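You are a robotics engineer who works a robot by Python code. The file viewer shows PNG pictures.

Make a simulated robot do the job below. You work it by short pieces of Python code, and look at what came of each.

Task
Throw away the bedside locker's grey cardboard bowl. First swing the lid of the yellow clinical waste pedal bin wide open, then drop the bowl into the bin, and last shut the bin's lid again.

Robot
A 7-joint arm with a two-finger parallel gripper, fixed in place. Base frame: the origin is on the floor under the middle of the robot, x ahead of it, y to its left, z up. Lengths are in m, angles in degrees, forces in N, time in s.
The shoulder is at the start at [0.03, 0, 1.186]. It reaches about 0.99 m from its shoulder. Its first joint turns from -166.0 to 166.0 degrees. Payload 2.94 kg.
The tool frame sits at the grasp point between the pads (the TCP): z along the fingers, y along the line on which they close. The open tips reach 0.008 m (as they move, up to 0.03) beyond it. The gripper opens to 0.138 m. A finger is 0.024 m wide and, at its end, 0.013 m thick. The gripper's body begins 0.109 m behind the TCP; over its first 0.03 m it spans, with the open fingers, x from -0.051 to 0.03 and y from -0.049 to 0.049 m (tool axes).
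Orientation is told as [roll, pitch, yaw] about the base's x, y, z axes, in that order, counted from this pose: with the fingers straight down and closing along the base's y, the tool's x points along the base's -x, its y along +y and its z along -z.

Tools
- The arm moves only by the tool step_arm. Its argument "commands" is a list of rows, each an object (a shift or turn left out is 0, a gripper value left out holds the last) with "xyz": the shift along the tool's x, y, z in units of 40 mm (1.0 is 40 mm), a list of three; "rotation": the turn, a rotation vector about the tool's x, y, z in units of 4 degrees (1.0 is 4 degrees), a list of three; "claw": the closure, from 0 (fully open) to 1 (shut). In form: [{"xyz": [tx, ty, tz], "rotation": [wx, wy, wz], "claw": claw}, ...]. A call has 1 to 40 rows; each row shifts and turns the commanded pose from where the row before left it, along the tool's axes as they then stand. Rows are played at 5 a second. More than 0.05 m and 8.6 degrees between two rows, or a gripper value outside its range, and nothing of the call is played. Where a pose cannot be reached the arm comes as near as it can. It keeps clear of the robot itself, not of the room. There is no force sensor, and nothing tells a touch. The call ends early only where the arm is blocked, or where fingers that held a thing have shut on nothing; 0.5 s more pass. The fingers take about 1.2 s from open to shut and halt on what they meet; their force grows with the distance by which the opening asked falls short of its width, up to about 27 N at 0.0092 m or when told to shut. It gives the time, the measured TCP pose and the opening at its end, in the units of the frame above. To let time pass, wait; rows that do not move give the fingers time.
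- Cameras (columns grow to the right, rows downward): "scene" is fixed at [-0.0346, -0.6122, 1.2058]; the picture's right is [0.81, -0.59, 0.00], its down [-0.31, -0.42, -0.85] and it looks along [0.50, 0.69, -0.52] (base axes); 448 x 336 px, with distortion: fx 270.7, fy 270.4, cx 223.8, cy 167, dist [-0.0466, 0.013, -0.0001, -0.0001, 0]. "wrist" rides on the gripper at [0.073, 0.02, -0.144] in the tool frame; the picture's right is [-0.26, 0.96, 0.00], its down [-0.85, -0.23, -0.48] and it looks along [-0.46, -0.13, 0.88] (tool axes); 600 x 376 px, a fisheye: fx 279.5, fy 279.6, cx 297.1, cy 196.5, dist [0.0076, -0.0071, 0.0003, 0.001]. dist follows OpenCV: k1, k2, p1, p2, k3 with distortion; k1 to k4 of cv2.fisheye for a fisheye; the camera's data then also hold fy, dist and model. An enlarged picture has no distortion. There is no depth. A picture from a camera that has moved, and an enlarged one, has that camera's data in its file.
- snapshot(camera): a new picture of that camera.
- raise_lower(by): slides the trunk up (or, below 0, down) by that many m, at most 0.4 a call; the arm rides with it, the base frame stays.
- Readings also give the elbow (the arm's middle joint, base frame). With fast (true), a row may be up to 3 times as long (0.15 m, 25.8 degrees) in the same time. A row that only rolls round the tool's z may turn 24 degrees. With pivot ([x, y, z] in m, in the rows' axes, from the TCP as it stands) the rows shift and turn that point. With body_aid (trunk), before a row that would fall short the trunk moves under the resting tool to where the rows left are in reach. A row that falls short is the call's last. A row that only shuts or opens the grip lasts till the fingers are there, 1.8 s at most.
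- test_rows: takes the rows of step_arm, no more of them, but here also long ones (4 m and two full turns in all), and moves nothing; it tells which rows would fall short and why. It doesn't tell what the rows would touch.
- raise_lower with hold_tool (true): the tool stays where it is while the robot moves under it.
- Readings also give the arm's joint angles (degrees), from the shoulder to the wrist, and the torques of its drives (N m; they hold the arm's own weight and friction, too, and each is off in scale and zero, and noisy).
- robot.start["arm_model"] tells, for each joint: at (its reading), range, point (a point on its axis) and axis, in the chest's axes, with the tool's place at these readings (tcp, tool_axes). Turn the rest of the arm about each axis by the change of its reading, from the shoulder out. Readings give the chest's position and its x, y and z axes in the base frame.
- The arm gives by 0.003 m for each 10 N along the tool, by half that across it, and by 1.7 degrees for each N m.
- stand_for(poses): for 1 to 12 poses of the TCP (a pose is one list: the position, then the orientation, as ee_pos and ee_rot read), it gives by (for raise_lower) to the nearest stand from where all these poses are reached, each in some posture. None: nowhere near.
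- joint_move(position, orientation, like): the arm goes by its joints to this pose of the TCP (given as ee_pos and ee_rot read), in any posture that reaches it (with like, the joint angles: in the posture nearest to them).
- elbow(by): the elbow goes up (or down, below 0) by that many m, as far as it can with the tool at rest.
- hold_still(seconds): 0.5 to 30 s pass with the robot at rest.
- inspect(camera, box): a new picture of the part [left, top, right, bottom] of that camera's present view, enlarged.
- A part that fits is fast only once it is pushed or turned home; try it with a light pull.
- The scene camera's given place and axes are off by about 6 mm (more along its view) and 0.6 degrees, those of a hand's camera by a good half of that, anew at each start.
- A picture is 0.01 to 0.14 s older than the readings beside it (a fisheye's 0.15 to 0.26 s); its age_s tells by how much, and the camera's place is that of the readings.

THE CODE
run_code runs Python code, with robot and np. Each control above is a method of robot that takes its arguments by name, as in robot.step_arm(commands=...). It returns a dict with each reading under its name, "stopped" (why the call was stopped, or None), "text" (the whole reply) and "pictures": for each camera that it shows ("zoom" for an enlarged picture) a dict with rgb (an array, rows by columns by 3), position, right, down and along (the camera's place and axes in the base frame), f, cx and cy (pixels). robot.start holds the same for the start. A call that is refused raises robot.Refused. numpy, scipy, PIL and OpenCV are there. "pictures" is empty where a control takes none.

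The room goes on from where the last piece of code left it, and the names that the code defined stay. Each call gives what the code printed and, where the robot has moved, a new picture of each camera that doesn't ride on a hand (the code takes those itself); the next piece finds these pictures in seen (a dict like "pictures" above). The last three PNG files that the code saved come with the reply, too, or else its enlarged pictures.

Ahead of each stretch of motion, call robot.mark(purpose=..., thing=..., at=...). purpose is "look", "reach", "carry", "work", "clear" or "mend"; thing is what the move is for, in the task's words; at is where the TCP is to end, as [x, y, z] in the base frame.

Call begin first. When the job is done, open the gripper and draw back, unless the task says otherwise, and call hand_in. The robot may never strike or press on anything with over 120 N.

Request:
begin()

```text
The code runs in /workdir/runs/start0.
t: 0.0
ee_pos: [0.5096, -0.0249, 1.1213]
ee_rot: [0.0, 0.0, 0.1]
gripper_width: 0.1379
joint angles: [-4.6, 19.5, -9.4, 96.5, 3.5, 64.3, -5.8]
joint torques: [-1.18, -17.09, -0.72, -10.17, 0.02, 0.16, 0.0]
elbow: [0.1818, 0.0091, 1.5131]
trunk travel left (down, up): [-0.407, 0.047]
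chest position: [0.0008, -0.0001, 1.1863]
chest axes: [[1.0, 0.0004, 0.0], [-0.0004, 1.0, 0.0], [0.0, 0.0, 1.0]]
at 0 s; pictures: scene
```

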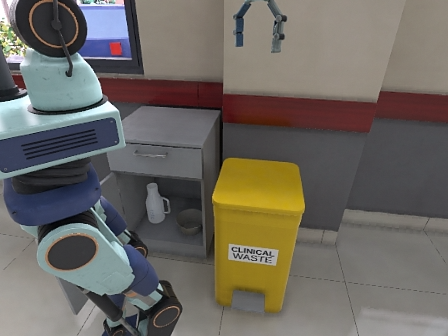

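```python
import json
from PIL import Image
print({k:v for k,v in robot.start.items() if k not in('pictures','text')})
for k,p in robot.start['pictures'].items(): print(k,{a:b for a,b in p.items() if a!='rgb'})
r=robot.snapshot(camera='wrist'); w0=r['pictures']['wrist']
print({a:b for a,b in w0.items() if a!='rgb'})
Image.fromarray(w0['rgb']).resize((1200,752),Image.LANCZOS).save('w.png')
r=robot.inspect(camera='scene',box=[90,90,250,280]); z1=r['pictures']['zoom']; Image.fromarray(z1['rgb']).save('z1.png')
r=robot.inspect(camera='scene',box=[190,140,330,330]); z2=r['pictures']['zoom']; Image.fromarray(z2['rgb']).save('z2.png')
print({a:b for a,b in z1.items() if a!='rgb'},z1['rgb'].shape)
```

```text
{'stopped': None, 't': 0.0, 'ee_pos': [0.5096, -0.0249, 1.1213], 'ee_rot': [0.0, 0.0, 0.1], 'gripper_width': 0.1379, 'joint angles': [-4.6, 19.5, -9.4, 96.5, 3.5, 64.3, -5.8], 'joint torques': [-1.18, -17.09, -0.72, -10.17, 0.02, 0.16, 0.0], 'elbow': [0.1818, 0.0091, 1.5131], 'trunk travel left (down, up)': [-0.407, 0.047], 'chest position': [0.0008, -0.0001, 1.1863], 'chest axes': [[1.0, 0.0004, 0.0], [-0.0004, 1.0, 0.0], [0.0, 0.0, 1.0]], 'arm_model': {'at': [-4.62, 19.45, -9.43, 96.51, 3.47, 64.32, -5.82], 'range': [[-164.0, 164.0], [-84.0, 118.0], [-147.0, 147.0], [2.0, 147.0], [-164.0, 164.0], [-115.0, 115.0], [-172.0, 172.0]], 'point': [[0.03, 0.0, -0.14], [0.03, 0.0, 0.0], [0.0659, 0.0029, 0.1018], [0.1817, 0.0066, 0.3282], [0.297, -0.003, 0.3104], [0.5104, -0.0246, 0.2073], [0.5104, -0.0246, 0.1373]], 'axis': [[0.0, 0.0, -1.0], [-0.0805, 0.9968, 0.0], [0.3319, 0.0268, 0.9429], [0.0746, 0.9957, -0.0546], [0.8966, -0.0909, -0.4334], [0.1009, 0.9949, 0.0], [0.0, 0.0, -1.0]], 'slides': [False, False, False, False, False, False, False], 'tcp': [0.5104, -0.0246, -0.0647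], 'tool_axes': [[-1.0, -0.0005, 0.0], [-0.0005, 1.0, 0.0], [0.0, 0.0, -1.0]]}}
scene {'position': array([-0.0346, -0.6122,  1.2058]), 'right': array([ 0.8092, -0.5875,  0.    ]), 'down': array([-0.3058, -0.4212, -0.8538]), 'along': array([ 0.5017,  0.6909, -0.5205]), 'f': 270.7, 'cx': 223.8, 'cy': 167.0, 'fy': 270.4, 'dist': array([-0.0466,  0.013 , -0.0001, -0.0001,  0.    ]), 'model': 'radial', 'age_s': 0.047}
wrist {'position': array([ 0.4371, -0.0053,  1.2673]), 'right': array([ 2.613e-01,  9.653e-01, -2.000e-04]), 'down': array([ 0.8486, -0.2297,  0.4766]), 'along': array([ 0.46  , -0.1247, -0.8791]), 'f': 279.5, 'cx': 297.1, 'cy': 196.5, 'fy': 279.6, 'dist': array([ 0.0076, -0.0071,  0.0003,  0.001 ]), 'model': 'fisheye', 'age_s': 0.237}
{'position': array([ 0.4371, -0.0053,  1.2673]), 'right': array([ 2.613e-01,  9.653e-01, -2.000e-04]), 'down': array([ 0.8486, -0.2297,  0.4766]), 'along': array([ 0.46  , -0.1247, -0.8791]), 'f': 279.5, 'cx': 297.1, 'cy': 196.5, 'fy': 279.6, 'dist': array([ 0.0076, -0.0071,  0.0003,  0.001 ]), 'model': 'fisheye', 'age_s': 0.237}
{'position': array([-0.0346, -0.6122,  1.2058]), 'right': array([ 0.8092, -0.5875,  0.    ]), 'down': array([-0.3058, -0.4212, -0.8538]), 'along': array([ 0.5017,  0.6909, -0.5205]), 'f': 466.1, 'cx': 318.4, 'cy': 134.5, 'age_s': 0.047} (333, 448, 3)
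at 0 s; pictures: w.png, z1.png, z2.png
```

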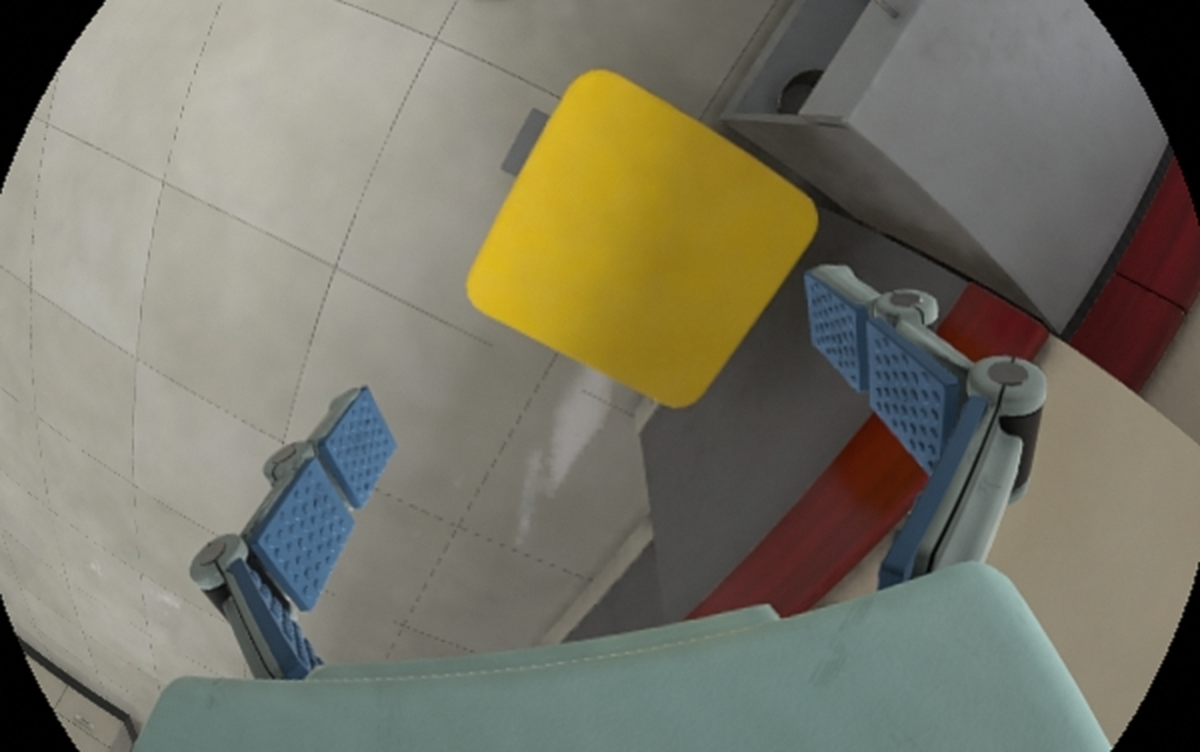

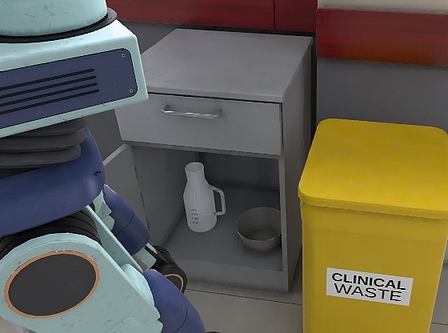

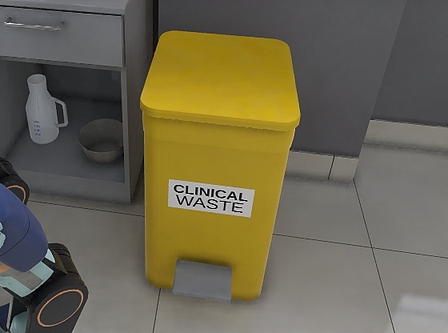

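```python
import cv2
from scipy.spatial.transform import Rotation as R
np.set_printoptions(precision=4,suppress=True)
def ray(p,u,v):
    m=p.get('model')
    if m=='fisheye':
        K=np.array([[p['f'],0,p['cx']],[0,p['fy'],p['cy']],[0,0,1]])
        x,y=cv2.fisheye.undistortPoints(np.array([[[u,v]]],float),K,np.array(p['dist']))[0,0]
    elif m=='radial':
        K=np.array([[p['f'],0,p['cx']],[0,p['fy'],p['cy']],[0,0,1]])
        x,y=cv2.undistortPoints(np.array([[[u,v]]],float),K,np.array(p['dist']))[0,0]
    else:
        x=(u-p['cx'])/p['f'];y=(v-p['cy'])/p['f']
    d=x*np.array(p['right'])+y*np.array(p['down'])+np.array(p['along'])
    return np.array(p['position'],float),d/np.linalg.norm(d)
def atz(p,u,v,z):
    o,d=ray(p,u,v); return o+d*(z-o[2])/d[2]
def tri(*obs):
    A=np.zeros((3,3));b=np.zeros(3)
    for p,u,v in obs:
        o,d=ray(p,u,v);M=np.eye(3)-np.outer(d,d);A+=M;b+=M@o
    X=np.linalg.solve(A,b)
    return X,[round(float(np.linalg.norm(np.cross(X-ray(p,u,v)[0],ray(p,u,v)[1]))),4) for p,u,v in obs]
def proj(p,X):
    X=np.atleast_2d(X)-np.array(p['position'])
    c=np.stack([X@np.array(p['right']),X@np.array(p['down']),X@np.array(p['along'])],1)
    m=p.get('model')
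    if m is None: return np.stack([p['f']*c[:,0]/c[:,2]+p['cx'],p['f']*c[:,1]/c[:,2]+p['cy']],1)
    K=np.array([[p['f'],0,p['cx']],[0,p['fy'],p['cy']],[0,0,1]])
    if m=='fisheye': return cv2.fisheye.projectPoints(c[None],np.zeros(3),np.zeros(3),K,np.array(p['dist']))[0][0]
    return cv2.projectPoints(c,np.zeros(3),np.zeros(3),K,np.array(p['dist']))[0][:,0]
def save(p,name,s=2):
    im=Image.fromarray(p['rgb']); im.resize((im.width*s,im.height*s),Image.LANCZOS).save(name)
def zoom(cam,box,name,s=2):
    p=robot.inspect(camera=cam,box=box)['pictures']['zoom']; save(p,name,s); return p
s0=robot.start['pictures']['scene']
za=zoom('scene',[205,148,315,230],'za.png')
zb=zoom('scene',[135,175,225,265],'zb.png')
zc=zoom('wrist',[220,20,430,220],'zc.png')
for p in (za,zb,zc): print({a:b for a,b in p.items() if a!='rgb'},p['rgb'].shape)
```

```text
{'position': array([-0.0346, -0.6122,  1.2058]), 'right': array([ 0.8092, -0.5875,  0.    ]), 'down': array([-0.3058, -0.4212, -0.8538]), 'along': array([ 0.5017,  0.6909, -0.5205]), 'f': 1089.9, 'cx': 76.9, 'cy': 76.9, 'age_s': 0.047} (333, 448, 3)
{'position': array([-0.0346, -0.6122,  1.2058]), 'right': array([ 0.8092, -0.5875,  0.    ]), 'down': array([-0.3058, -0.4212, -0.8538]), 'along': array([ 0.5017,  0.6909, -0.5205]), 'f': 988.2, 'cx': 385.5, 'cy': -29.3, 'age_s': 0.047} (333, 448, 3)
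{'position': array([ 0.4371, -0.0053,  1.2673]), 'right': array([ 0.2613,  0.9653, -0.0002]), 'down': array([ 0.8486, -0.2297,  0.4766]), 'along': array([ 0.46  , -0.1247, -0.8791]), 'f': 642.2, 'cx': 210.9, 'cy': 528.7, 'age_s': 0.237} (600, 600, 3)
at 0 s; pictures: za.png, zb.png, zc.png
```

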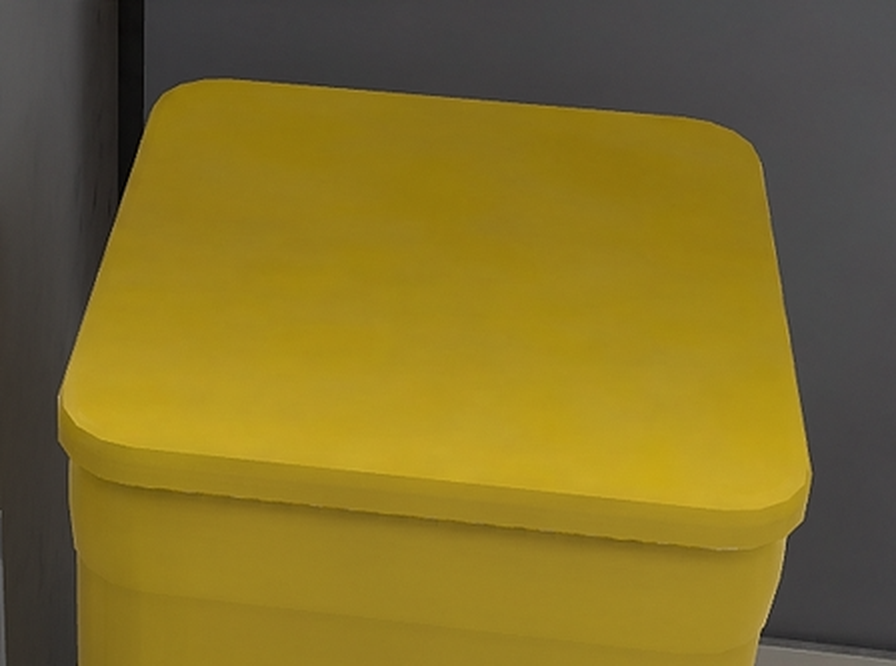

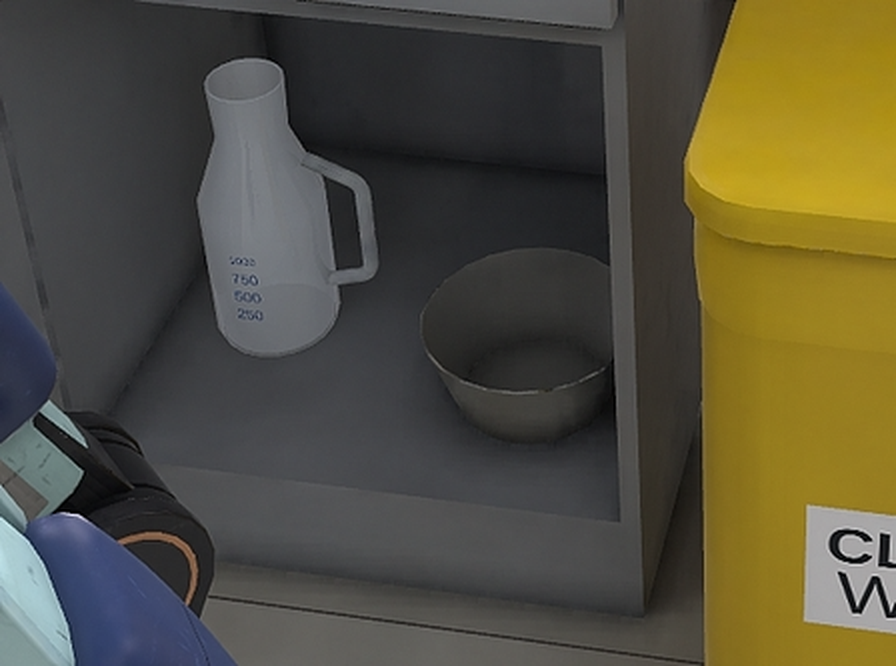

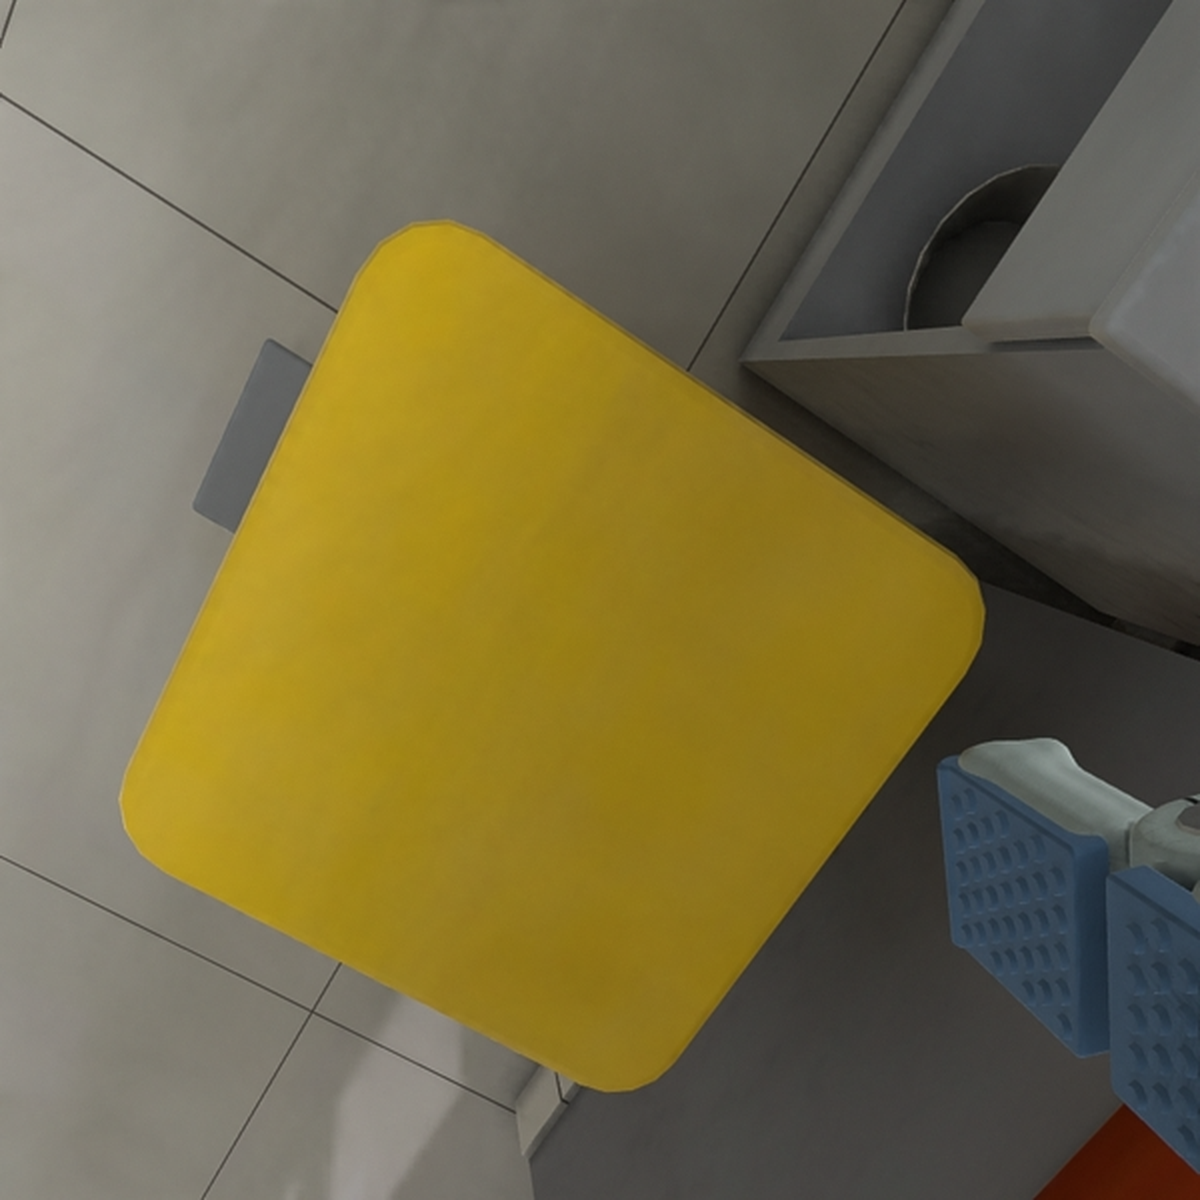

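```python
def H(u,v): return (u/2-0.25,v/2-0.25)
def line(p,a,b,z):
    return atz(p,*H(*a),z),atz(p,*H(*b),z)
def inter(l1,l2):
    a,b=l1;c,d=l2
    t=np.linalg.solve(np.stack([(b-a)[:2],(c-d)[:2]],1),(c-a)[:2]); return a+t[0]*(b-a)
for z in (0.55,0.58,0.6,0.62,0.64,0.66,0.68):
    out=[]
    for p,L in ((za,dict(f=((150,449),(700,510)),l=((66,385),(145,130)),b=((230,79),(690,117)),r=((765,175),(808,460)))),
                (zc,dict(f=((355,282),(132,765)),l=((495,242),(950,553)),b=((970,665),(672,1062)),r=((170,876),(570,1080))))):
        ls={k:line(p,*v,z) for k,v in L.items()}
        out.append(np.array([inter(ls[a],ls[b])[:2] for a,b in ('fl','fr','br','bl')]))
    print(z,out[0].ravel(),out[1].ravel(),np.abs(out[0]-out[1]).mean())
print('locker front right floor',tri((zb,*H(643,617)),(zc,*H(742,362))),atz(zb,*H(643,617),0),atz(zc,*H(742,362),0))
print('shelf front right',tri((zb,*H(620,521)),(zc,*H(778,341))))
print('pedal',tri((z2,172,293),(zc,*H(268,339))),tri((z2,231,302),(zc,*H(193,508))))
print('locker top FR',tri((z1,282,98),(zc,*H(1094,330))))
print('drawer bottom R',tri((zb,*H(613,27)),(zc,*H(963,323))))
```

```text
0.55 [ 0.4047  0.0776  0.652  -0.1774  0.9076  0.0778  0.6578  0.3327] [ 0.3628  0.0052  0.6234 -0.2514  0.8875  0.0153  0.6277  0.2719] 0.048795025965827216
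0.58 [ 0.3846  0.0461  0.6206 -0.1972  0.8645  0.0463  0.6261  0.2895] [ 0.3659  0.0048  0.6157 -0.2411  0.8686  0.0144  0.6198  0.2603] 0.02253161921892389
0.6 [ 0.3712  0.025   0.5997 -0.2105  0.8357  0.0252  0.605   0.2607] [ 0.368   0.0045  0.6105 -0.2343  0.8561  0.0138  0.6145  0.2526] 0.013433421248364264
0.62 [ 0.3578  0.004   0.5787 -0.2238  0.807   0.0042  0.5839  0.2318] [ 0.3701  0.0042  0.6053 -0.2274  0.8435  0.0132  0.6091  0.2449] 0.01582293575566576
0.64 [ 0.3444 -0.0171  0.5578 -0.237   0.7783 -0.0169  0.5628  0.203 ] [ 0.3722  0.0039  0.6001 -0.2206  0.831   0.0127  0.6038  0.2372] 0.033112489377689416
0.66 [ 0.331  -0.0381  0.5368 -0.2503  0.7495 -0.0379  0.5417  0.1742] [ 0.3742  0.0036  0.5949 -0.2137  0.8184  0.0121  0.5985  0.2294] 0.05131415945402653
0.68 [ 0.3176 -0.0591  0.5159 -0.2636  0.7208 -0.059   0.5205  0.1454] [ 0.3763  0.0033  0.5897 -0.2068  0.8058  0.0115  0.5932  0.2217] 0.06951582953036359
locker front right floor (array([ 0.5027,  0.2774, -0.039 ]), [0.0117, 0.0117]) [0.4771 0.2567 0.    ] [0.5098 0.2621 0.    ]
shelf front right (array([0.49  , 0.2846, 0.0686]), [0.0106, 0.0106])
pedal (array([ 0.3801, -0.1108,  0.112 ]), [0.0127, 0.0127]) (array([ 0.4808, -0.2098,  0.1114]), [0.0122, 0.0122])
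locker top FR (array([0.491 , 0.2529, 0.6933]), [0.0051, 0.0051])
drawer bottom R (array([0.4875, 0.2647, 0.5238]), [0.0053, 0.0053])
at 0 s; pictures: none, as the robot has not moved
```

```python
zd=zoom('scene',[222,0,297,58],'zd.png')
ze=zoom('scene',[200,215,360,335],'ze.png')
zf=zoom('wrist',[150,0,450,330],'zf.png')
```

```text
at 0 s; pictures: zd.png, ze.png, zf.png
```

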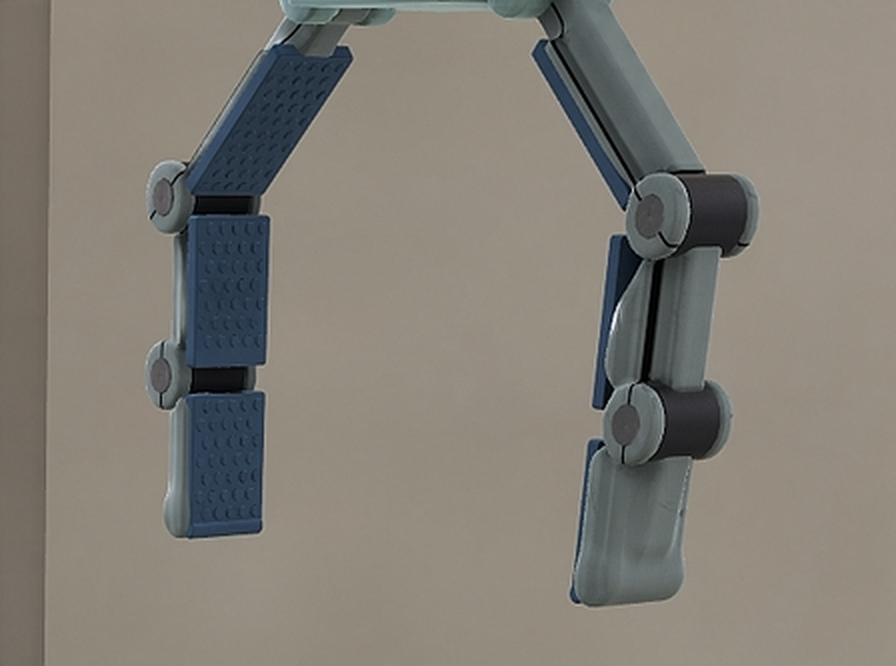

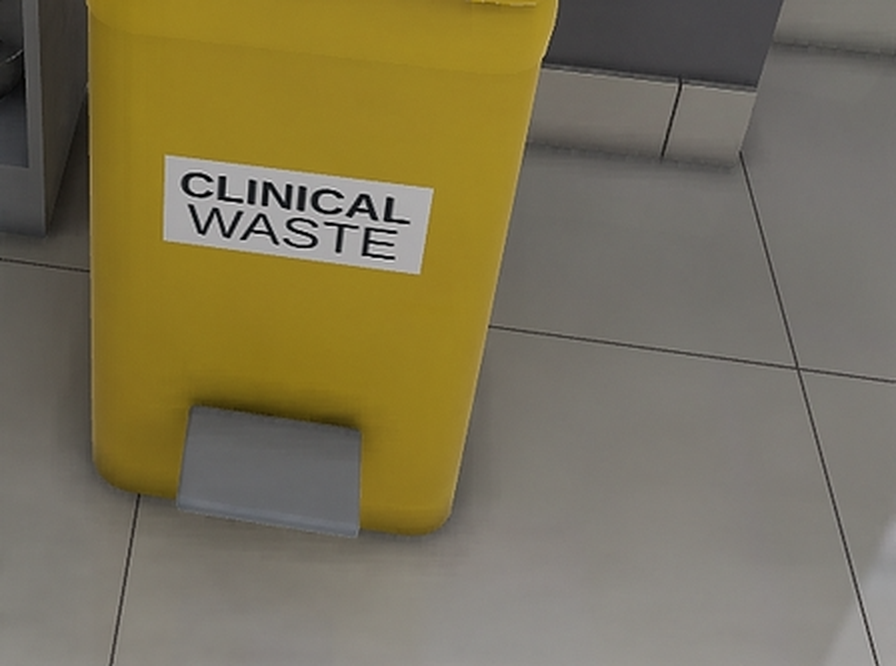

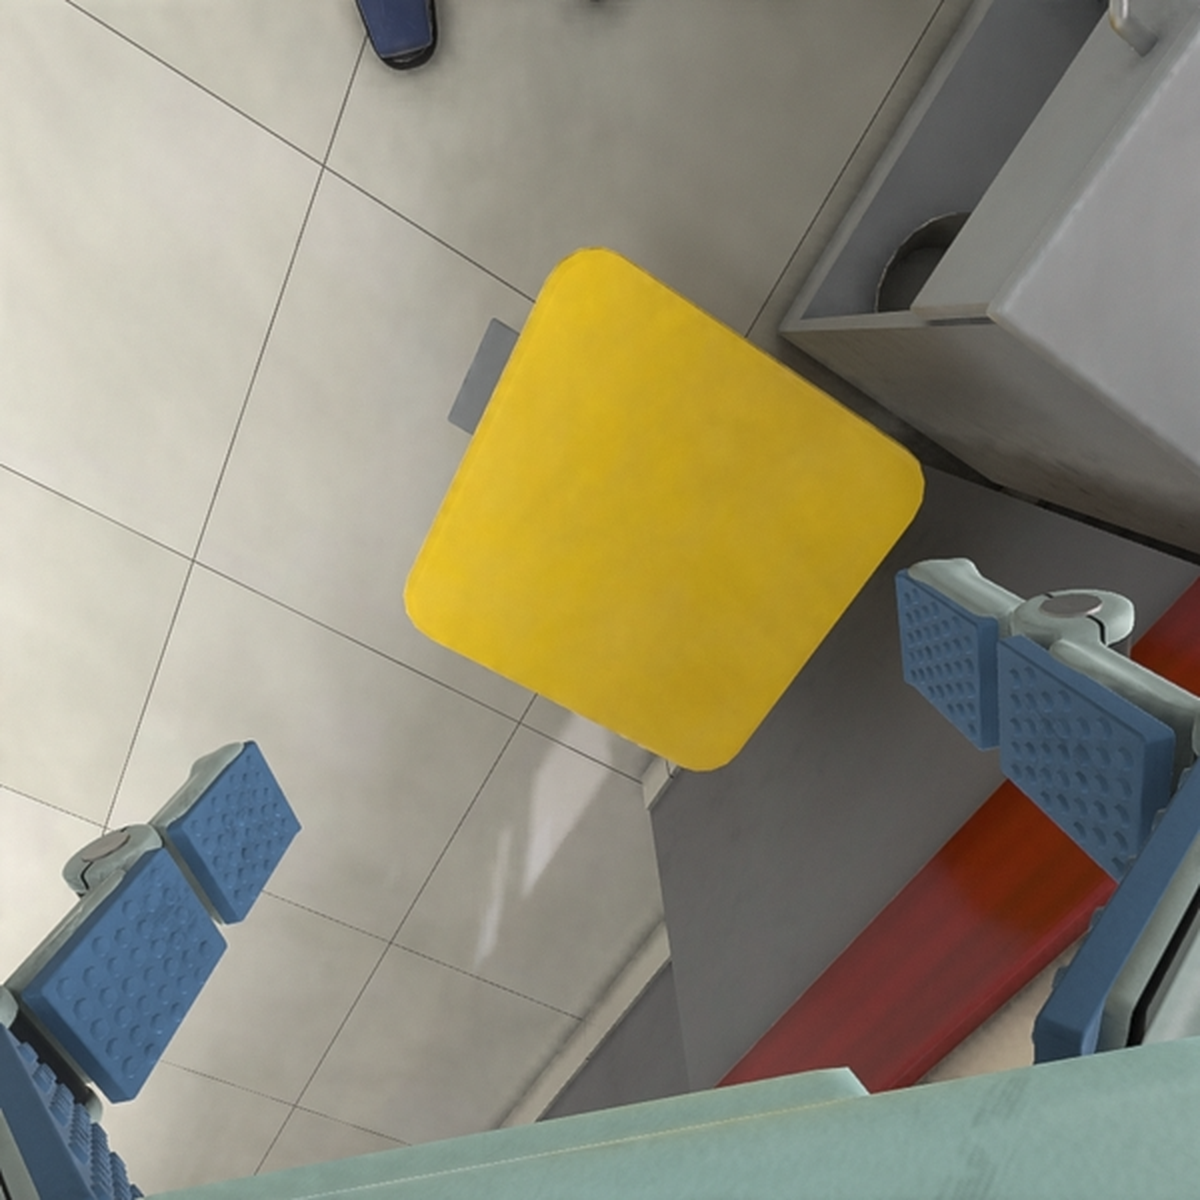

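```python
zg=zoom('scene',[195,180,250,222],'zg.png')
zh=zoom('scene',[270,190,325,232],'zh.png')
zi=zoom('scene',[0,130,230,336],'zi.png')
```

```text
at 0 s; pictures: zg.png, zh.png, zi.png
```

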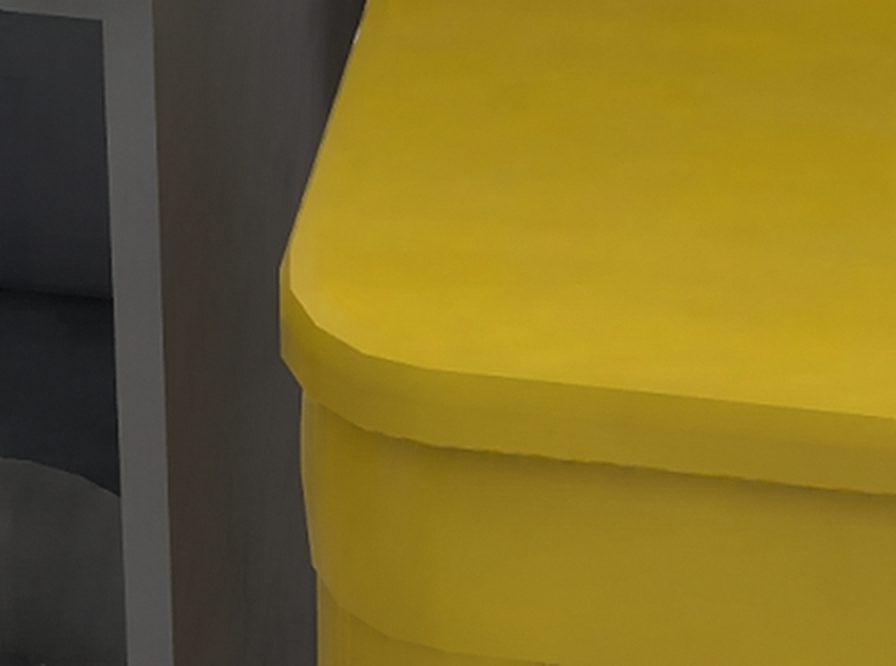

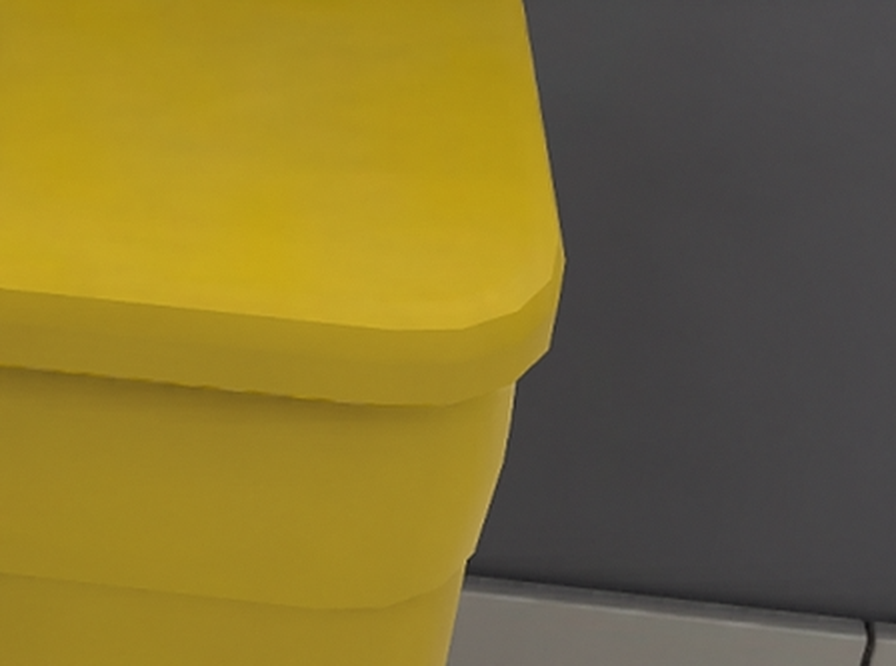

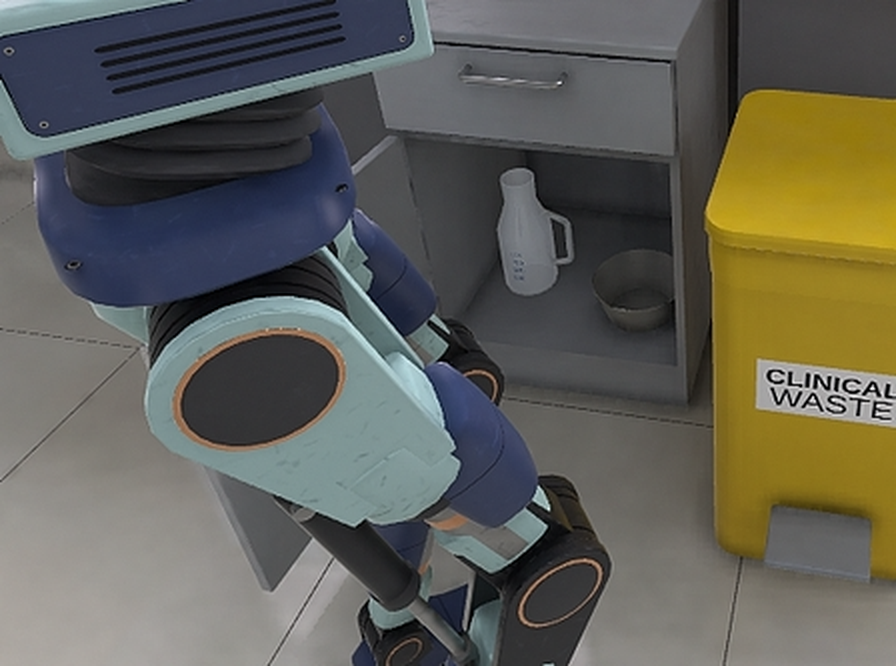

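```python
from scipy.optimize import least_squares
R0=np.diag([-1.,1,-1])
def rotm(rpy): return R.from_euler('xyz',rpy,degrees=True).as_matrix()@R0
def rpy(M): return R.from_matrix(M@R0.T).as_euler('xyz',degrees=True)
st=robot.start; P0=np.array(st['ee_pos']); M0=rotm(st['ee_rot'])
def corr(p,c):
    # c: shift(3), rotvec(3) in camera axes
    q=dict(p); A=np.stack([p['right'],p['down'],p['along']],1)
    q['position']=np.array(p['position'])+A@c[:3]
    B=A@R.from_rotvec(c[3:]).as_matrix(); q['right'],q['down'],q['along']=B.T
    return q
tip=lambda x,y: P0+M0@np.array([x,y,0.008])
print('tips in zd',[(proj(zd,tip(x,y))[0]+.25)*2 for x,y in ((.011,.069),(-.011,.069),(.011,-.069))])
print('tips in zf',[(proj(zf,tip(x,y))[0]+.25)*2 for x,y in ((.011,.069),(-.011,.069),(.011,-.069),(-.011,-.069))])
pairs=[((ze,798,368),(zc,313,1012),0.0),
 ((zb,643,617),(zc,742,362),0.0),
 ((zb,620,521),(zc,778,341),None),
 ((ze,177,503),(zc,268,339),None),
 ((ze,358,529),(zc,193,508),None),
 ((zb,616,27),(zc,963,325),None),
 ((ze,757,92),(zc,523,1155),None),
 ((ze,680,82),(zc,562,1100),None),
 ((zd,189,538),(zf,896,574),None),
 ((zd,263,532),(zf,904,680),None),
 ((zd,571,602),(zf,254,741),None),
]
def res(x):
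    cs,cw=x[:6],x[6:12];X=x[12:].reshape(-1,3);r=[]
    for i,(s,w,z) in enumerate(pairs):
        r+=list((proj(corr(s[0],cs),X[i])[0]-H(*s[1:]))/s[0]['f']/0.0015)
        r+=list((proj(corr(w[0],cw),X[i])[0]-H(*w[1:]))/w[0]['f']/(0.002 if i<8 else 0.005))
        if z is not None: r.append((X[i,2]-z)/0.002)
    m=(X[8]+X[9])/2; r+=list((m-tip(0,.069))/0.0015)
    r+=list((X[10]-(X[8]-X[9])/2-tip(0,-.069))/0.0015)
    r+=list(cs[:3]/np.array([.004,.004,.007]))+list(cs[3:]/np.radians(.45))+list(cw[:3]/0.003)+list(cw[3:]/np.radians(.27))
    return np.array(r)
X0=np.array([tri((s[0],*H(*s[1:])),(w[0],*H(*w[1:])))[0] for s,w,z in pairs])
sol=least_squares(res,np.r_[np.zeros(12),X0.ravel()]); cs,cw=sol.x[:6],sol.x[6:12]
print(cs[:3],np.degrees(cs[3:]),cw[:3],np.degrees(cw[3:]),sol.cost); print(sol.x[12:].reshape(-1,3)); print(np.round(sol.fun,1))
S=lambda p:corr(p,cs); W=lambda p:corr(p,cw)
for z in (0.59,0.6,0.605,0.61,0.615,0.62,0.63):
    out=[]
    for p,L in ((S(za),dict(f=((150,449),(700,510)),l=((66,385),(145,130)),b=((230,79),(690,117)),r=((765,175),(808,460)))),
                (W(zc),dict(f=((358,283),(135,766)),l=((493,245),(947,558)),b=((970,665),(672,1062)),r=((170,876),(570,1080))))):
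        ls={k:line(p,*v,z) for k,v in L.items()}
        out.append(np.array([inter(ls[a],ls[b])[:2] for a,b in ('fl','fr','br','bl')]))
    print(z,out[0].ravel(),out[1].ravel(),np.abs(out[0]-out[1]).mean())
```

```text
tips in zd [array([224.9404, 478.8397]), array([290.2519, 472.8974]), array([608.9157, 538.0977])]
tips in zf [array([898.6356, 590.4844]), array([906.4329, 686.1893]), array([279.0669, 747.3869]), array([320.0295, 825.543 ])]
[ 0.0035 -0.0022 -0.003 ] [ 0.6851  0.4971 -0.5718] [0.0024 0.0013 0.0034] [ 0.2264 -0.0078  0.1741] 6.829431413367043
[[ 1.0088 -0.2817  0.0001]
 [ 0.509   0.2657 -0.0002]
 [ 0.4966  0.2738  0.1025]
 [ 0.3901 -0.1102  0.142 ]
 [ 0.4874 -0.2066  0.144 ]
 [ 0.4927  0.2549  0.5471]
 [ 1.1795 -0.0939  0.112 ]
 [ 1.1215 -0.0389  0.1157]
 [ 0.4966  0.0447  1.1135]
 [ 0.5209  0.0447  1.1131]
 [ 0.4971 -0.0946  1.1138]]
[ 0.1  0.   0.1 -0.2  0.   0.1 -0.2 -0.1 -0.1 -0.1  0.1  0.   0.  -0.1
  0.5  0.   0.2 -0.5  0.1 -0.   0.1 -0.2 -1.2 -0.2 -0.3  0.6 -0.1  0.
 -0.   0.1  0.1 -0.   0.1 -0.1  0.4 -0.2 -0.1 -0.2 -0.2  0.3  0.1  0.4
  0.1 -0.   0.4 -0.1 -0.5  0.4  0.  -0.4 -0.5  0.2  0.9 -0.5 -0.4  1.5
  1.1 -1.3  0.8  0.4  1.1  0.8 -0.   0.6]
0.59 [ 0.4005  0.0455  0.6408 -0.1967  0.8948  0.0538  0.6487  0.2963] [ 0.37    0.008   0.6136 -0.2327  0.861   0.016   0.6201  0.2563] 0.03393957942906822
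0.6 [ 0.3935  0.0348  0.63   -0.2035  0.8798  0.043   0.6377  0.2816] [ 0.371   0.0078  0.6111 -0.2293  0.8548  0.0157  0.6174  0.2524] 0.024505798820159796
0.605 [ 0.39    0.0295  0.6245 -0.2069  0.8723  0.0376  0.6322  0.2742] [ 0.3715  0.0077  0.6098 -0.2276  0.8517  0.0155  0.6161  0.2505] 0.01978890851570561
0.61 [ 0.3865  0.0242  0.6191 -0.2102  0.8648  0.0322  0.6267  0.2668] [ 0.372   0.0077  0.6085 -0.2259  0.8486  0.0154  0.6147  0.2486] 0.015072018211251398
0.615 [ 0.3831  0.0188  0.6136 -0.2136  0.8573  0.0268  0.6212  0.2595] [ 0.3726  0.0076  0.6072 -0.2242  0.8454  0.0152  0.6134  0.2467] 0.010355127906797221
0.62 [ 0.3796  0.0135  0.6082 -0.217   0.8499  0.0214  0.6157  0.2521] [ 0.3731  0.0075  0.6059 -0.2225  0.8423  0.0151  0.6121  0.2447] 0.0056382376023429645
0.63 [ 0.3726  0.0028  0.5973 -0.2238  0.8349  0.0106  0.6047  0.2374] [ 0.3741  0.0073  0.6034 -0.2192  0.8361  0.0148  0.6094  0.2409] 0.0037955430065654463
at 0 s; pictures: none, as the robot has not moved
```

```python
th=np.radians(45.1); Aa=np.array([np.cos(th),np.sin(th),0]); Bb=np.array([-np.sin(th),np.cos(th),0]); Zz=np.array([0,0,1.])
F=np.stack([Aa,Bb,Zz],1)
ab=lambda X: np.array(X)@F
xy=lambda a,b,z: F@np.array([a,b,z])
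def at(p,u,v,k,val):
    o,d=ray(p,*H(u,v));o=ab(o);d=ab(d);return o+d*(val-o[k])/d[k]
print('lid top',[at(S(za),*q,2,.626) for q in((150,449),(700,510),(66,385),(145,130),(230,79),(690,117),(765,175),(808,460))])
print('lid top w',[at(W(zc),*q,2,.626) for q in((358,283),(135,766),(493,245),(947,558),(970,665),(672,1062),(170,876),(570,1080))])
print('lid bottom',at(S(zg),600,463,0,.268),at(S(zh),200,386,0,.268))
print('lid sil',at(S(zg),281,355,2,.604),at(S(zh),549,350,2,.604))
for a in(.275,.285,.295): print('collar bottom',at(S(zg),450,651,0,a),at(S(zh),330,608,0,a),'sil',at(S(zg),301,470,0,a+.035),at(S(zh),503,463,0,a+.035),'body',at(S(zg),317,600,0,a+.038),at(S(zh),460,590,0,a+.038))
print('bin bottom',[at(S(ze),*q,2,0) for q in((138,493),(410,536),(93,460),(452,510))])
print('pillar',[at(S(ze),*q,2,0) for q in((530,146),(735,166))],ab(sol.x[12:].reshape(-1,3)))
print('locker',at(S(zb),215,557,2,0),at(S(zb),165,464,2,.1025),'back left',at(S(zb),290,145,2,.1025),at(S(zb),600,175,2,.1025),'left',at(S(zb),115,410,2,.1025),at(S(zb),195,275,2,.1025))
print('opening top',at(S(zb),602,45,0,.546),at(S(zb),140,2,0,.546),at(S(zi),404,140,0,.546),'top',at(S(zi),676,55,0,.53))
print('door',at(S(zi),272,592,2,.1),at(S(zi),355,170,2,.53),at(S(zi),392,136,2,.53))
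rimS=[(420,325),(432,296),(465,266),(500,252),(545,248),(590,256),(428,352),(450,376),(490,390),(530,393),(570,387),(605,370)]
rimW=[(905,322),(908,290),(922,250),(945,215),(975,188),(1003,171),(1035,165),(1056,166)]
def rr(x):
    return [np.linalg.norm(at(S(zb),*q,2,x[2])[:2]-x[:2])-x[3] for q in rimS]+[np.linalg.norm(at(W(zc),*q,2,x[2])[:2]-x[:2])-x[3] for q in rimW]
s=least_squares(rr,[.66,-.07,.17,.08]);print('rim',s.x,s.fun)
print('bowl base',[at(S(zb),*q,2,.1025) for q in((470,420),(500,437),(535,443),(570,435),(597,416))])
print('jug base',[at(S(zb),*q,2,.1025) for q in((220,330),(240,352),(272,358),(310,347),(338,318))], 'handle',at(S(zb),378,250,0,.72),'top',at(S(zb),245,80,0,.73))
```

```text
lid top [array([ 0.2697, -0.3046,  0.626 ]), array([ 0.2684, -0.5349,  0.626 ]), array([ 0.3083, -0.2607,  0.626 ]), array([ 0.5381, -0.2599,  0.626 ]), array([ 0.6025, -0.2977,  0.626 ]), array([ 0.6039, -0.5494,  0.626 ]), array([ 0.5484, -0.5846,  0.626 ]), array([ 0.3098, -0.5826,  0.626 ])]
lid top w [array([ 0.2692, -0.2999,  0.626 ]), array([ 0.2702, -0.539 ,  0.626 ]), array([ 0.3122, -0.2597,  0.626 ]), array([ 0.5606, -0.2611,  0.626 ]), array([ 0.6026, -0.2933,  0.626 ]), array([ 0.6025, -0.5452,  0.626 ]), array([ 0.3097, -0.5837,  0.626 ]), array([ 0.5586, -0.5835,  0.626 ])]
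lid bottom [ 0.268  -0.3361  0.6066] [ 0.268  -0.5062  0.6068]
lid sil [ 0.2967 -0.2594  0.604 ] [ 0.2965 -0.583   0.604 ]
collar bottom [ 0.275  -0.3024  0.5409] [ 0.275  -0.543   0.5415] sil [ 0.31   -0.2612  0.5598] [ 0.31   -0.5813  0.5592] body [ 0.313  -0.2643  0.5176] [ 0.313  -0.5783  0.5171]
collar bottom [ 0.285  -0.301   0.5318] [ 0.285  -0.5448  0.5324] sil [ 0.32   -0.2593  0.5514] [ 0.32   -0.5835  0.5508] body [ 0.323  -0.2624  0.5087] [ 0.323  -0.5805  0.5081]
collar bottom [ 0.295  -0.2995  0.5227] [ 0.295  -0.5466  0.5233] sil [ 0.33   -0.2573  0.5429] [ 0.33   -0.5857  0.5423] body [ 0.333  -0.2605  0.4997] [ 0.333  -0.5826  0.4992]
bin bottom [array([ 0.2881, -0.3107,  0.    ]), array([ 0.2875, -0.5458,  0.    ]), array([ 0.3121, -0.2664,  0.    ]), array([ 0.3167, -0.582 ,  0.    ])]
pillar [array([ 0.7604, -0.6816,  0.    ]), array([ 0.7677, -0.9038,  0.    ])] [[ 0.5125 -0.9134  0.0001]
 [ 0.5475 -0.173  -0.0002]
 [ 0.5445 -0.1585  0.1025]
 [ 0.1973 -0.3541  0.142 ]
 [ 0.1977 -0.4911  0.144 ]
 [ 0.5283 -0.1691  0.5471]
 [ 0.7661 -0.9018  0.112 ]
 [ 0.7641 -0.8219  0.1157]
 [ 0.3822 -0.3203  1.1135]
 [ 0.3993 -0.3374  1.1131]
 [ 0.2838 -0.4189  1.1138]]
locker [0.5492 0.1694 0.    ] [0.5432 0.1925 0.1025] back left [0.9427 0.2441 0.1025] [ 0.947  -0.0501  0.1025] left [0.5907 0.2543 0.1025] [0.7532 0.2572 0.1025]
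opening top [ 0.546  -0.1577  0.5206] [0.546  0.1478 0.5189] [0.546  0.2597 0.5145] top [ 0.53   -0.1755  0.7059]
door [0.0778 0.2828 0.1   ] [0.4375 0.2734 0.53  ] [0.5311 0.2679 0.53  ]
rim [ 0.6685 -0.0618  0.1763  0.0839] [ 0.0005 -0.001  -0.0001  0.0005 -0.0004  0.0004 -0.0005  0.0005 -0.001
 -0.0006  0.0009  0.0008 -0.0015 -0.0005  0.0002  0.0006  0.0004  0.0013
  0.     -0.0006]
bowl base [array([ 0.6261, -0.0211,  0.1025]), array([ 0.6123, -0.0489,  0.1025]), array([ 0.6106, -0.077 ,  0.1025]), array([ 0.6233, -0.1014,  0.1025]), array([ 0.6467, -0.1173,  0.1025])]
jug base [array([0.6915, 0.2096, 0.1025]), array([0.6693, 0.1836, 0.1025]), array([0.6669, 0.1556, 0.1025]), array([0.6843, 0.13  , 0.1025]), array([0.7216, 0.1195, 0.1025])] handle [0.72   0.0773 0.1817] top [0.73   0.1743 0.3292]
at 0 s; pictures: none, as the robot has not moved
```

```python
from scipy.spatial.transform import Slerp
from scipy.interpolate import PchipInterpolator
def ori(p,yaw=0):
    p=np.radians(p); z=np.array([np.cos(p),0,-np.sin(p)]); x=np.array([0,1.,0]); y=np.cross(z,x)
    return F@R.from_euler('z',yaw,degrees=True).as_matrix()@np.stack([x,y,z],1)
def pose(q): return xy(*q[:3]),ori(q[3],q[4])   # q = a,b,z,pitch,yaw,(opening)
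last=dict(robot.start)
def cur(): return np.array(last['ee_pos']),rotm(last['ee_rot'])
def curq():
    P,M=cur(); m=F.T@M; yaw=np.degrees(np.arctan2(-m[0,0],m[1,0])); m2=R.from_euler('z',-yaw,degrees=True).as_matrix()@m
    return np.r_[ab(P),np.degrees(np.arctan2(-m2[2,2],m2[0,2])),yaw,last['gripper_width']]
def rows_of(qs,start=None,claw=True):
    P,M=start or cur(); rows=[]
    for q in qs:
        P2,M2=pose(q); r=dict(xyz=[float(v) for v in M.T@(P2-P)/0.04],rotation=[float(v) for v in np.degrees(R.from_matrix(M.T@M2).as_rotvec())/4])
        if claw: r['claw']=float(np.clip(1-q[5]/0.138,0,1))
        rows.append(r);P,M=P2,M2
    return rows
def path(way,v=0.04,w=6.5,ramp=3):
    way=np.array(way,float)
    def cost(Q):
        d=np.diff(Q,axis=0); return np.maximum(np.maximum(np.linalg.norm(d[:,:3],axis=1)/v,np.linalg.norm(d[:,3:5],axis=1)/w),1e-6)
    t=np.r_[0,np.cumsum(cost(way))]; Q=PchipInterpolator(t,way)(np.linspace(0,t[-1],600)); s=np.r_[0,np.cumsum(cost(Q))]
    n=1
    while True:
        i=np.arange(n); sp=np.minimum(1,np.minimum(i+1,n-i)/ramp)
        if sp.sum()>=s[-1]: break
        n+=1
    u=np.cumsum(sp)/sp.sum()*s[-1]
    return np.stack([np.interp(u,s,Q[:,k]) for k in range(6)],1)
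def show(r):
    global last
    last=r; print('stopped',r['stopped'],'t',r['t'],'q',curq(),'\n joints',r['joint angles'],'\n torq',r['joint torques'],'elbow',ab(r['elbow']),'chest',r['chest position'])
def go(qs,claw=True,**k):
    r=robot.step_arm(commands=rows_of(qs,claw=claw),**k); show(r); return r
BC=-0.421; HA,HZ=0.600,0.607
def lidq(ang,rad,pitch,op,off=0.0,reach=0.029):
    # lower finger's inner tip edge at radius rad on the lid's underside (off: toward the lid's top side)
    t=np.radians(ang);p=np.radians(pitch)
    c=np.array([HA-rad*np.cos(t)+off*np.sin(t),HZ+rad*np.sin(t)+off*np.cos(t)])
    c=c-reach*np.array([np.cos(p),-np.sin(p)])+op/2*np.array([np.sin(p),np.cos(p)])
    return np.array([c[0],BC,c[1],pitch,0,op])
print(curq())
pre=lidq(0,0.375,3,0.06,-0.012); print(pre)
app=path([curq(),[0.21,-0.41,0.82,35,12,0.08],pre]); print(len(app))
print(robot.test_rows(commands=rows_of(app))['text'])
sw=[lidq(0,.322,3,.06,-.012),lidq(0,.322,3,.06)]+[lidq(a,.305,p,.06) for a,p in((15,10),(30,20),(45,30),(60,40),(75,50),(90,62),(100,70))]
print(np.array(sw))
print(robot.test_rows(commands=rows_of(list(app)+sw))['text'])
```

```text
[ 0.3421 -0.3785  1.1213 90.     45.      0.1379]
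[ 0.1976 -0.421   0.6265  3.      0.      0.06  ]
18
would fall short: row 18 (row 18: joint 2 at its end (1 is at the shoulder); short by 0.006 m and 1.0 degrees; the last pose is in reach with the trunk moved by -0.05 m; with body_aid the robot looks for a place from which the rows are in reach)
[[ 0.2506 -0.421   0.6265  3.      0.      0.06  ]
 [ 0.2506 -0.421   0.6385  3.      0.      0.06  ]
 [ 0.282  -0.421   0.7205 10.      0.      0.06  ]
 [ 0.3189 -0.421   0.7976 20.      0.      0.06  ]
 [ 0.3742 -0.421   0.8631 30.      0.      0.06  ]
 [ 0.4446 -0.421   0.9128 40.      0.      0.06  ]
 [ 0.5254 -0.421   0.9431 50.      0.      0.06  ]
 [ 0.6129 -0.421   0.9517 62.      0.      0.06  ]
 [ 0.6712 -0.421   0.9449 70.      0.      0.06  ]]
would fall short: row 18, 19 (row 18: joint 2 at its end (1 is at the shoulder); short by 0.006 m and 1.0 degrees; another posture of the arm reaches the last pose; with body_aid the robot looks for a place from which the rows are in reach)
at 0 s; pictures: scene
```

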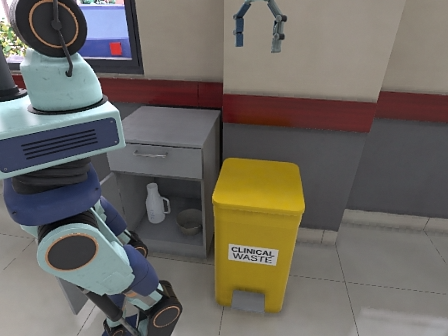

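```python
am=robot.start['arm_model']; Q0=np.array(am['at']); PT=np.array(am['point']); AX=np.array(am['axis']); RG=np.array(am['range'])
def fk(q,h):
    Rm=np.eye(3);t=np.zeros(3);pts=[]
    for i in range(7):
        pts.append(Rm@PT[i]+t)
        r=R.from_rotvec(AX[i]/np.linalg.norm(AX[i])*np.radians(q[i]-Q0[i])).as_matrix()
        t=t+Rm@(PT[i]-r@PT[i]);Rm=Rm@r
    c=np.array([0,0,h])
    return Rm@np.array(am['tcp'])+t+c,Rm@np.array(am['tool_axes']).T,np.array(pts)+c
def ik(qq,h,q0):
    P,M=pose(qq)
    def f(q):
        p,m,_=fk(q,h);return np.r_[(p-P)*100,R.from_matrix(M.T@m).as_rotvec()*30,(q-q0)*0.002]
    s=least_squares(f,np.clip(q0,RG[:,0]+.1,RG[:,1]-.1),bounds=(RG[:,0],RG[:,1]));return s.x,np.linalg.norm(s.fun[:6])
print(np.linalg.norm(PT[3]-PT[1]),np.linalg.norm(PT[5]-PT[3]))
for nm,uv in (('hip',(260,390)),('knee',(560,592)),('kneefront',(610,560)),('Lknee',(478,385))):
    o,d=ray(S(zi),*H(*uv)); print(nm,[o+d*(y-o[1])/d[1] for y in ((-.25,-.2,-.15) if nm!='Lknee' else (.05,.1))])
print('foot',atz(W(zf),*H(410,68),0.02))
for h in (1.1,1.0,0.9):
    q=Q0.copy()
    for qq in path([curq()+[0,0,h-1.186,0,0,0],pre]): q,e=ik(qq,h,q)
    print(h,'pre',q.round(),round(e,2))
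    for qq in sw:
        q,e=ik(qq,h,q); print('   ',q.round(),round(e,2),ab(fk(q,h)[2][3]))
bq=[0.59,-0.062,0.175,62,0,0.04]
for h in (0.95,0.9,0.85,0.8):
    q,e=ik(bq,h,np.array([-40,100,0,50,0,0,0.])); print(h,q.round(),round(e,2),ab(fk(q,h)[2][[3,5]]).ravel())
pl=lambda q:[float(v) for v in np.r_[pose(q)[0],rpy(pose(q)[1])]]
print(robot.stand_for(poses=[pl(bq)])['text'])
print(robot.stand_for(poses=[pl(q) for q in [pre]+sw])['text'])
print(robot.stand_for(poses=[pl(q) for q in [pre]+sw[:-1]+[bq]])['text'])
```

```text
0.3616236856180745 0.3516161827902692
hip [array([-0.0503, -0.25  ,  0.8843]), array([-0.0528, -0.2   ,  0.8398]), array([-0.0552, -0.15  ,  0.7953])]
knee [array([ 0.0765, -0.25  ,  0.5855]), array([ 0.0914, -0.2   ,  0.5001]), array([ 0.1063, -0.15  ,  0.4148])]
kneefront [array([ 0.1183, -0.25  ,  0.586 ]), array([ 0.139 , -0.2   ,  0.5008]), array([ 0.1596, -0.15  ,  0.4155])]
Lknee [array([0.117 , 0.05  , 0.5058]), array([0.1283, 0.1   , 0.4529])]
foot [ 0.101  -0.1355  0.02  ]
1.1 pre [ 67. 104.  10.  71.  64.  80. -82.] 0.0
    [ 63. 104.  14.  73.  67.  75. -83.] 0.0 [-0.0781 -0.3475  0.9798]
    [ 64. 102.  14.  76.  67.  75. -83.] 0.0 [-0.0813 -0.3508  0.9919]
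    [ 62.  84.  17.  97.  74.  64. -87.] 0.0 [-0.0763 -0.3695  1.1036]
    [ 58.  66.  21. 112.  82.  52. -84.] 0.0 [-0.0446 -0.3563  1.219 ]
    [ 50.  50.  25. 117.  87.  40. -71.] 0.0 [ 0.0086 -0.3164  1.3086]
    [ 35.  39.  23. 112.  78.  31. -45.] 0.0 [ 0.0758 -0.2667  1.3598]
    [10. 37.  7. 97. 56. 32. -7.] 0.0 [ 0.1617 -0.2187  1.3684]
    [-11.  47. -11.  71.  37.  46.  27.] 0.0 [ 0.2543 -0.1887  1.3199]
    [-15.  63. -17.  38.  30.  65.  45.] 0.0 [ 0.3075 -0.1987  1.2315]
1.0 pre [ 65.  87.   8.  91.  69.  81. -85.] 0.0
    [ 62.  87.  11.  93.  73.  76. -87.] 0.0 [-0.0769 -0.369   0.9839]
    [ 62.  85.  11.  95.  73.  76. -87.] 0.0 [-0.078  -0.369   0.9957]
    [ 59.  68.  14. 110.  80.  68. -85.] 0.0 [-0.0555 -0.3582  1.1066]
    [ 54.  48.  17. 120.  84.  58. -75.] 0.0 [-0.0141 -0.3098  1.2151]
    [ 45.  33.  19. 120.  82.  47. -55.] 0.0 [ 0.0325 -0.2446  1.2842]
    [ 30.  26.  16. 110.  68.  39. -25.] 0.0 [ 0.0785 -0.1988  1.3098]
    [ 9. 28.  5. 93. 45. 41.  9.] 0.0 [ 0.1413 -0.1814  1.3012]
    [-8. 42. -8. 63. 28. 57. 37.] 0.0 [ 0.2314 -0.1836  1.2454]
    [-11.  68. -12.  12.  23.  84.  54.] 0.08 [ 0.3028 -0.2227  1.1043]
0.9 pre [ 62.  71.   4. 105.  74.  84. -85.] 0.0
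    [ 58.  71.   8. 107.  79.  80. -86.] 0.0 [-0.0551 -0.3641  0.986 ]
    [ 58.  69.   8. 108.  79.  80. -86.] 0.0 [-0.055  -0.3611  0.9975]
    [ 55.  51.  10. 119.  83.  74. -78.] 0.0 [-0.0234 -0.318   1.1018]
    [ 49.  32.  11. 122.  83.  64. -62.] 0.0 [ 0.0139 -0.2399  1.1879]
    [ 40.  20.  13. 117.  76.  54. -38.] 0.0 [ 0.0427 -0.1719  1.228 ]
    [ 26.  17.  12. 104.  58.  48.  -7.] 0.0 [ 0.0709 -0.1479  1.235 ]
    [ 9. 23.  5. 83. 36. 52. 22.] 0.0 [ 0.1251 -0.1594  1.2176]
    [-6. 41. -4. 47. 22. 71. 45.] 0.0 [ 0.2245 -0.1893  1.1474]
    [-10.  61.  -6.  11.  18.  88.  56.] 2.62 [ 0.2899 -0.2143  1.0459]
0.95 [-40. 118.   0.  45. -12. -11.  97.] 1.24 [ 0.3216 -0.0495  0.7507  0.4583 -0.0612  0.427 ]
0.9 [-23. 113.  25.  57.  23. -17.  29.] 0.0 [ 0.3211 -0.1302  0.7299  0.4623 -0.062   0.4152]
0.85 [-20. 104.  25.  70.  22. -21.  31.] 0.0 [ 0.3373 -0.151   0.7315  0.4623 -0.062   0.4152]
0.8 [-20.  96.  24.  80.  24. -23.  33.] 0.0 [ 0.3474 -0.1618  0.7321  0.4623 -0.062   0.4152]
by: -0.4
by: None
by: None
at 0 s; pictures: scene
```

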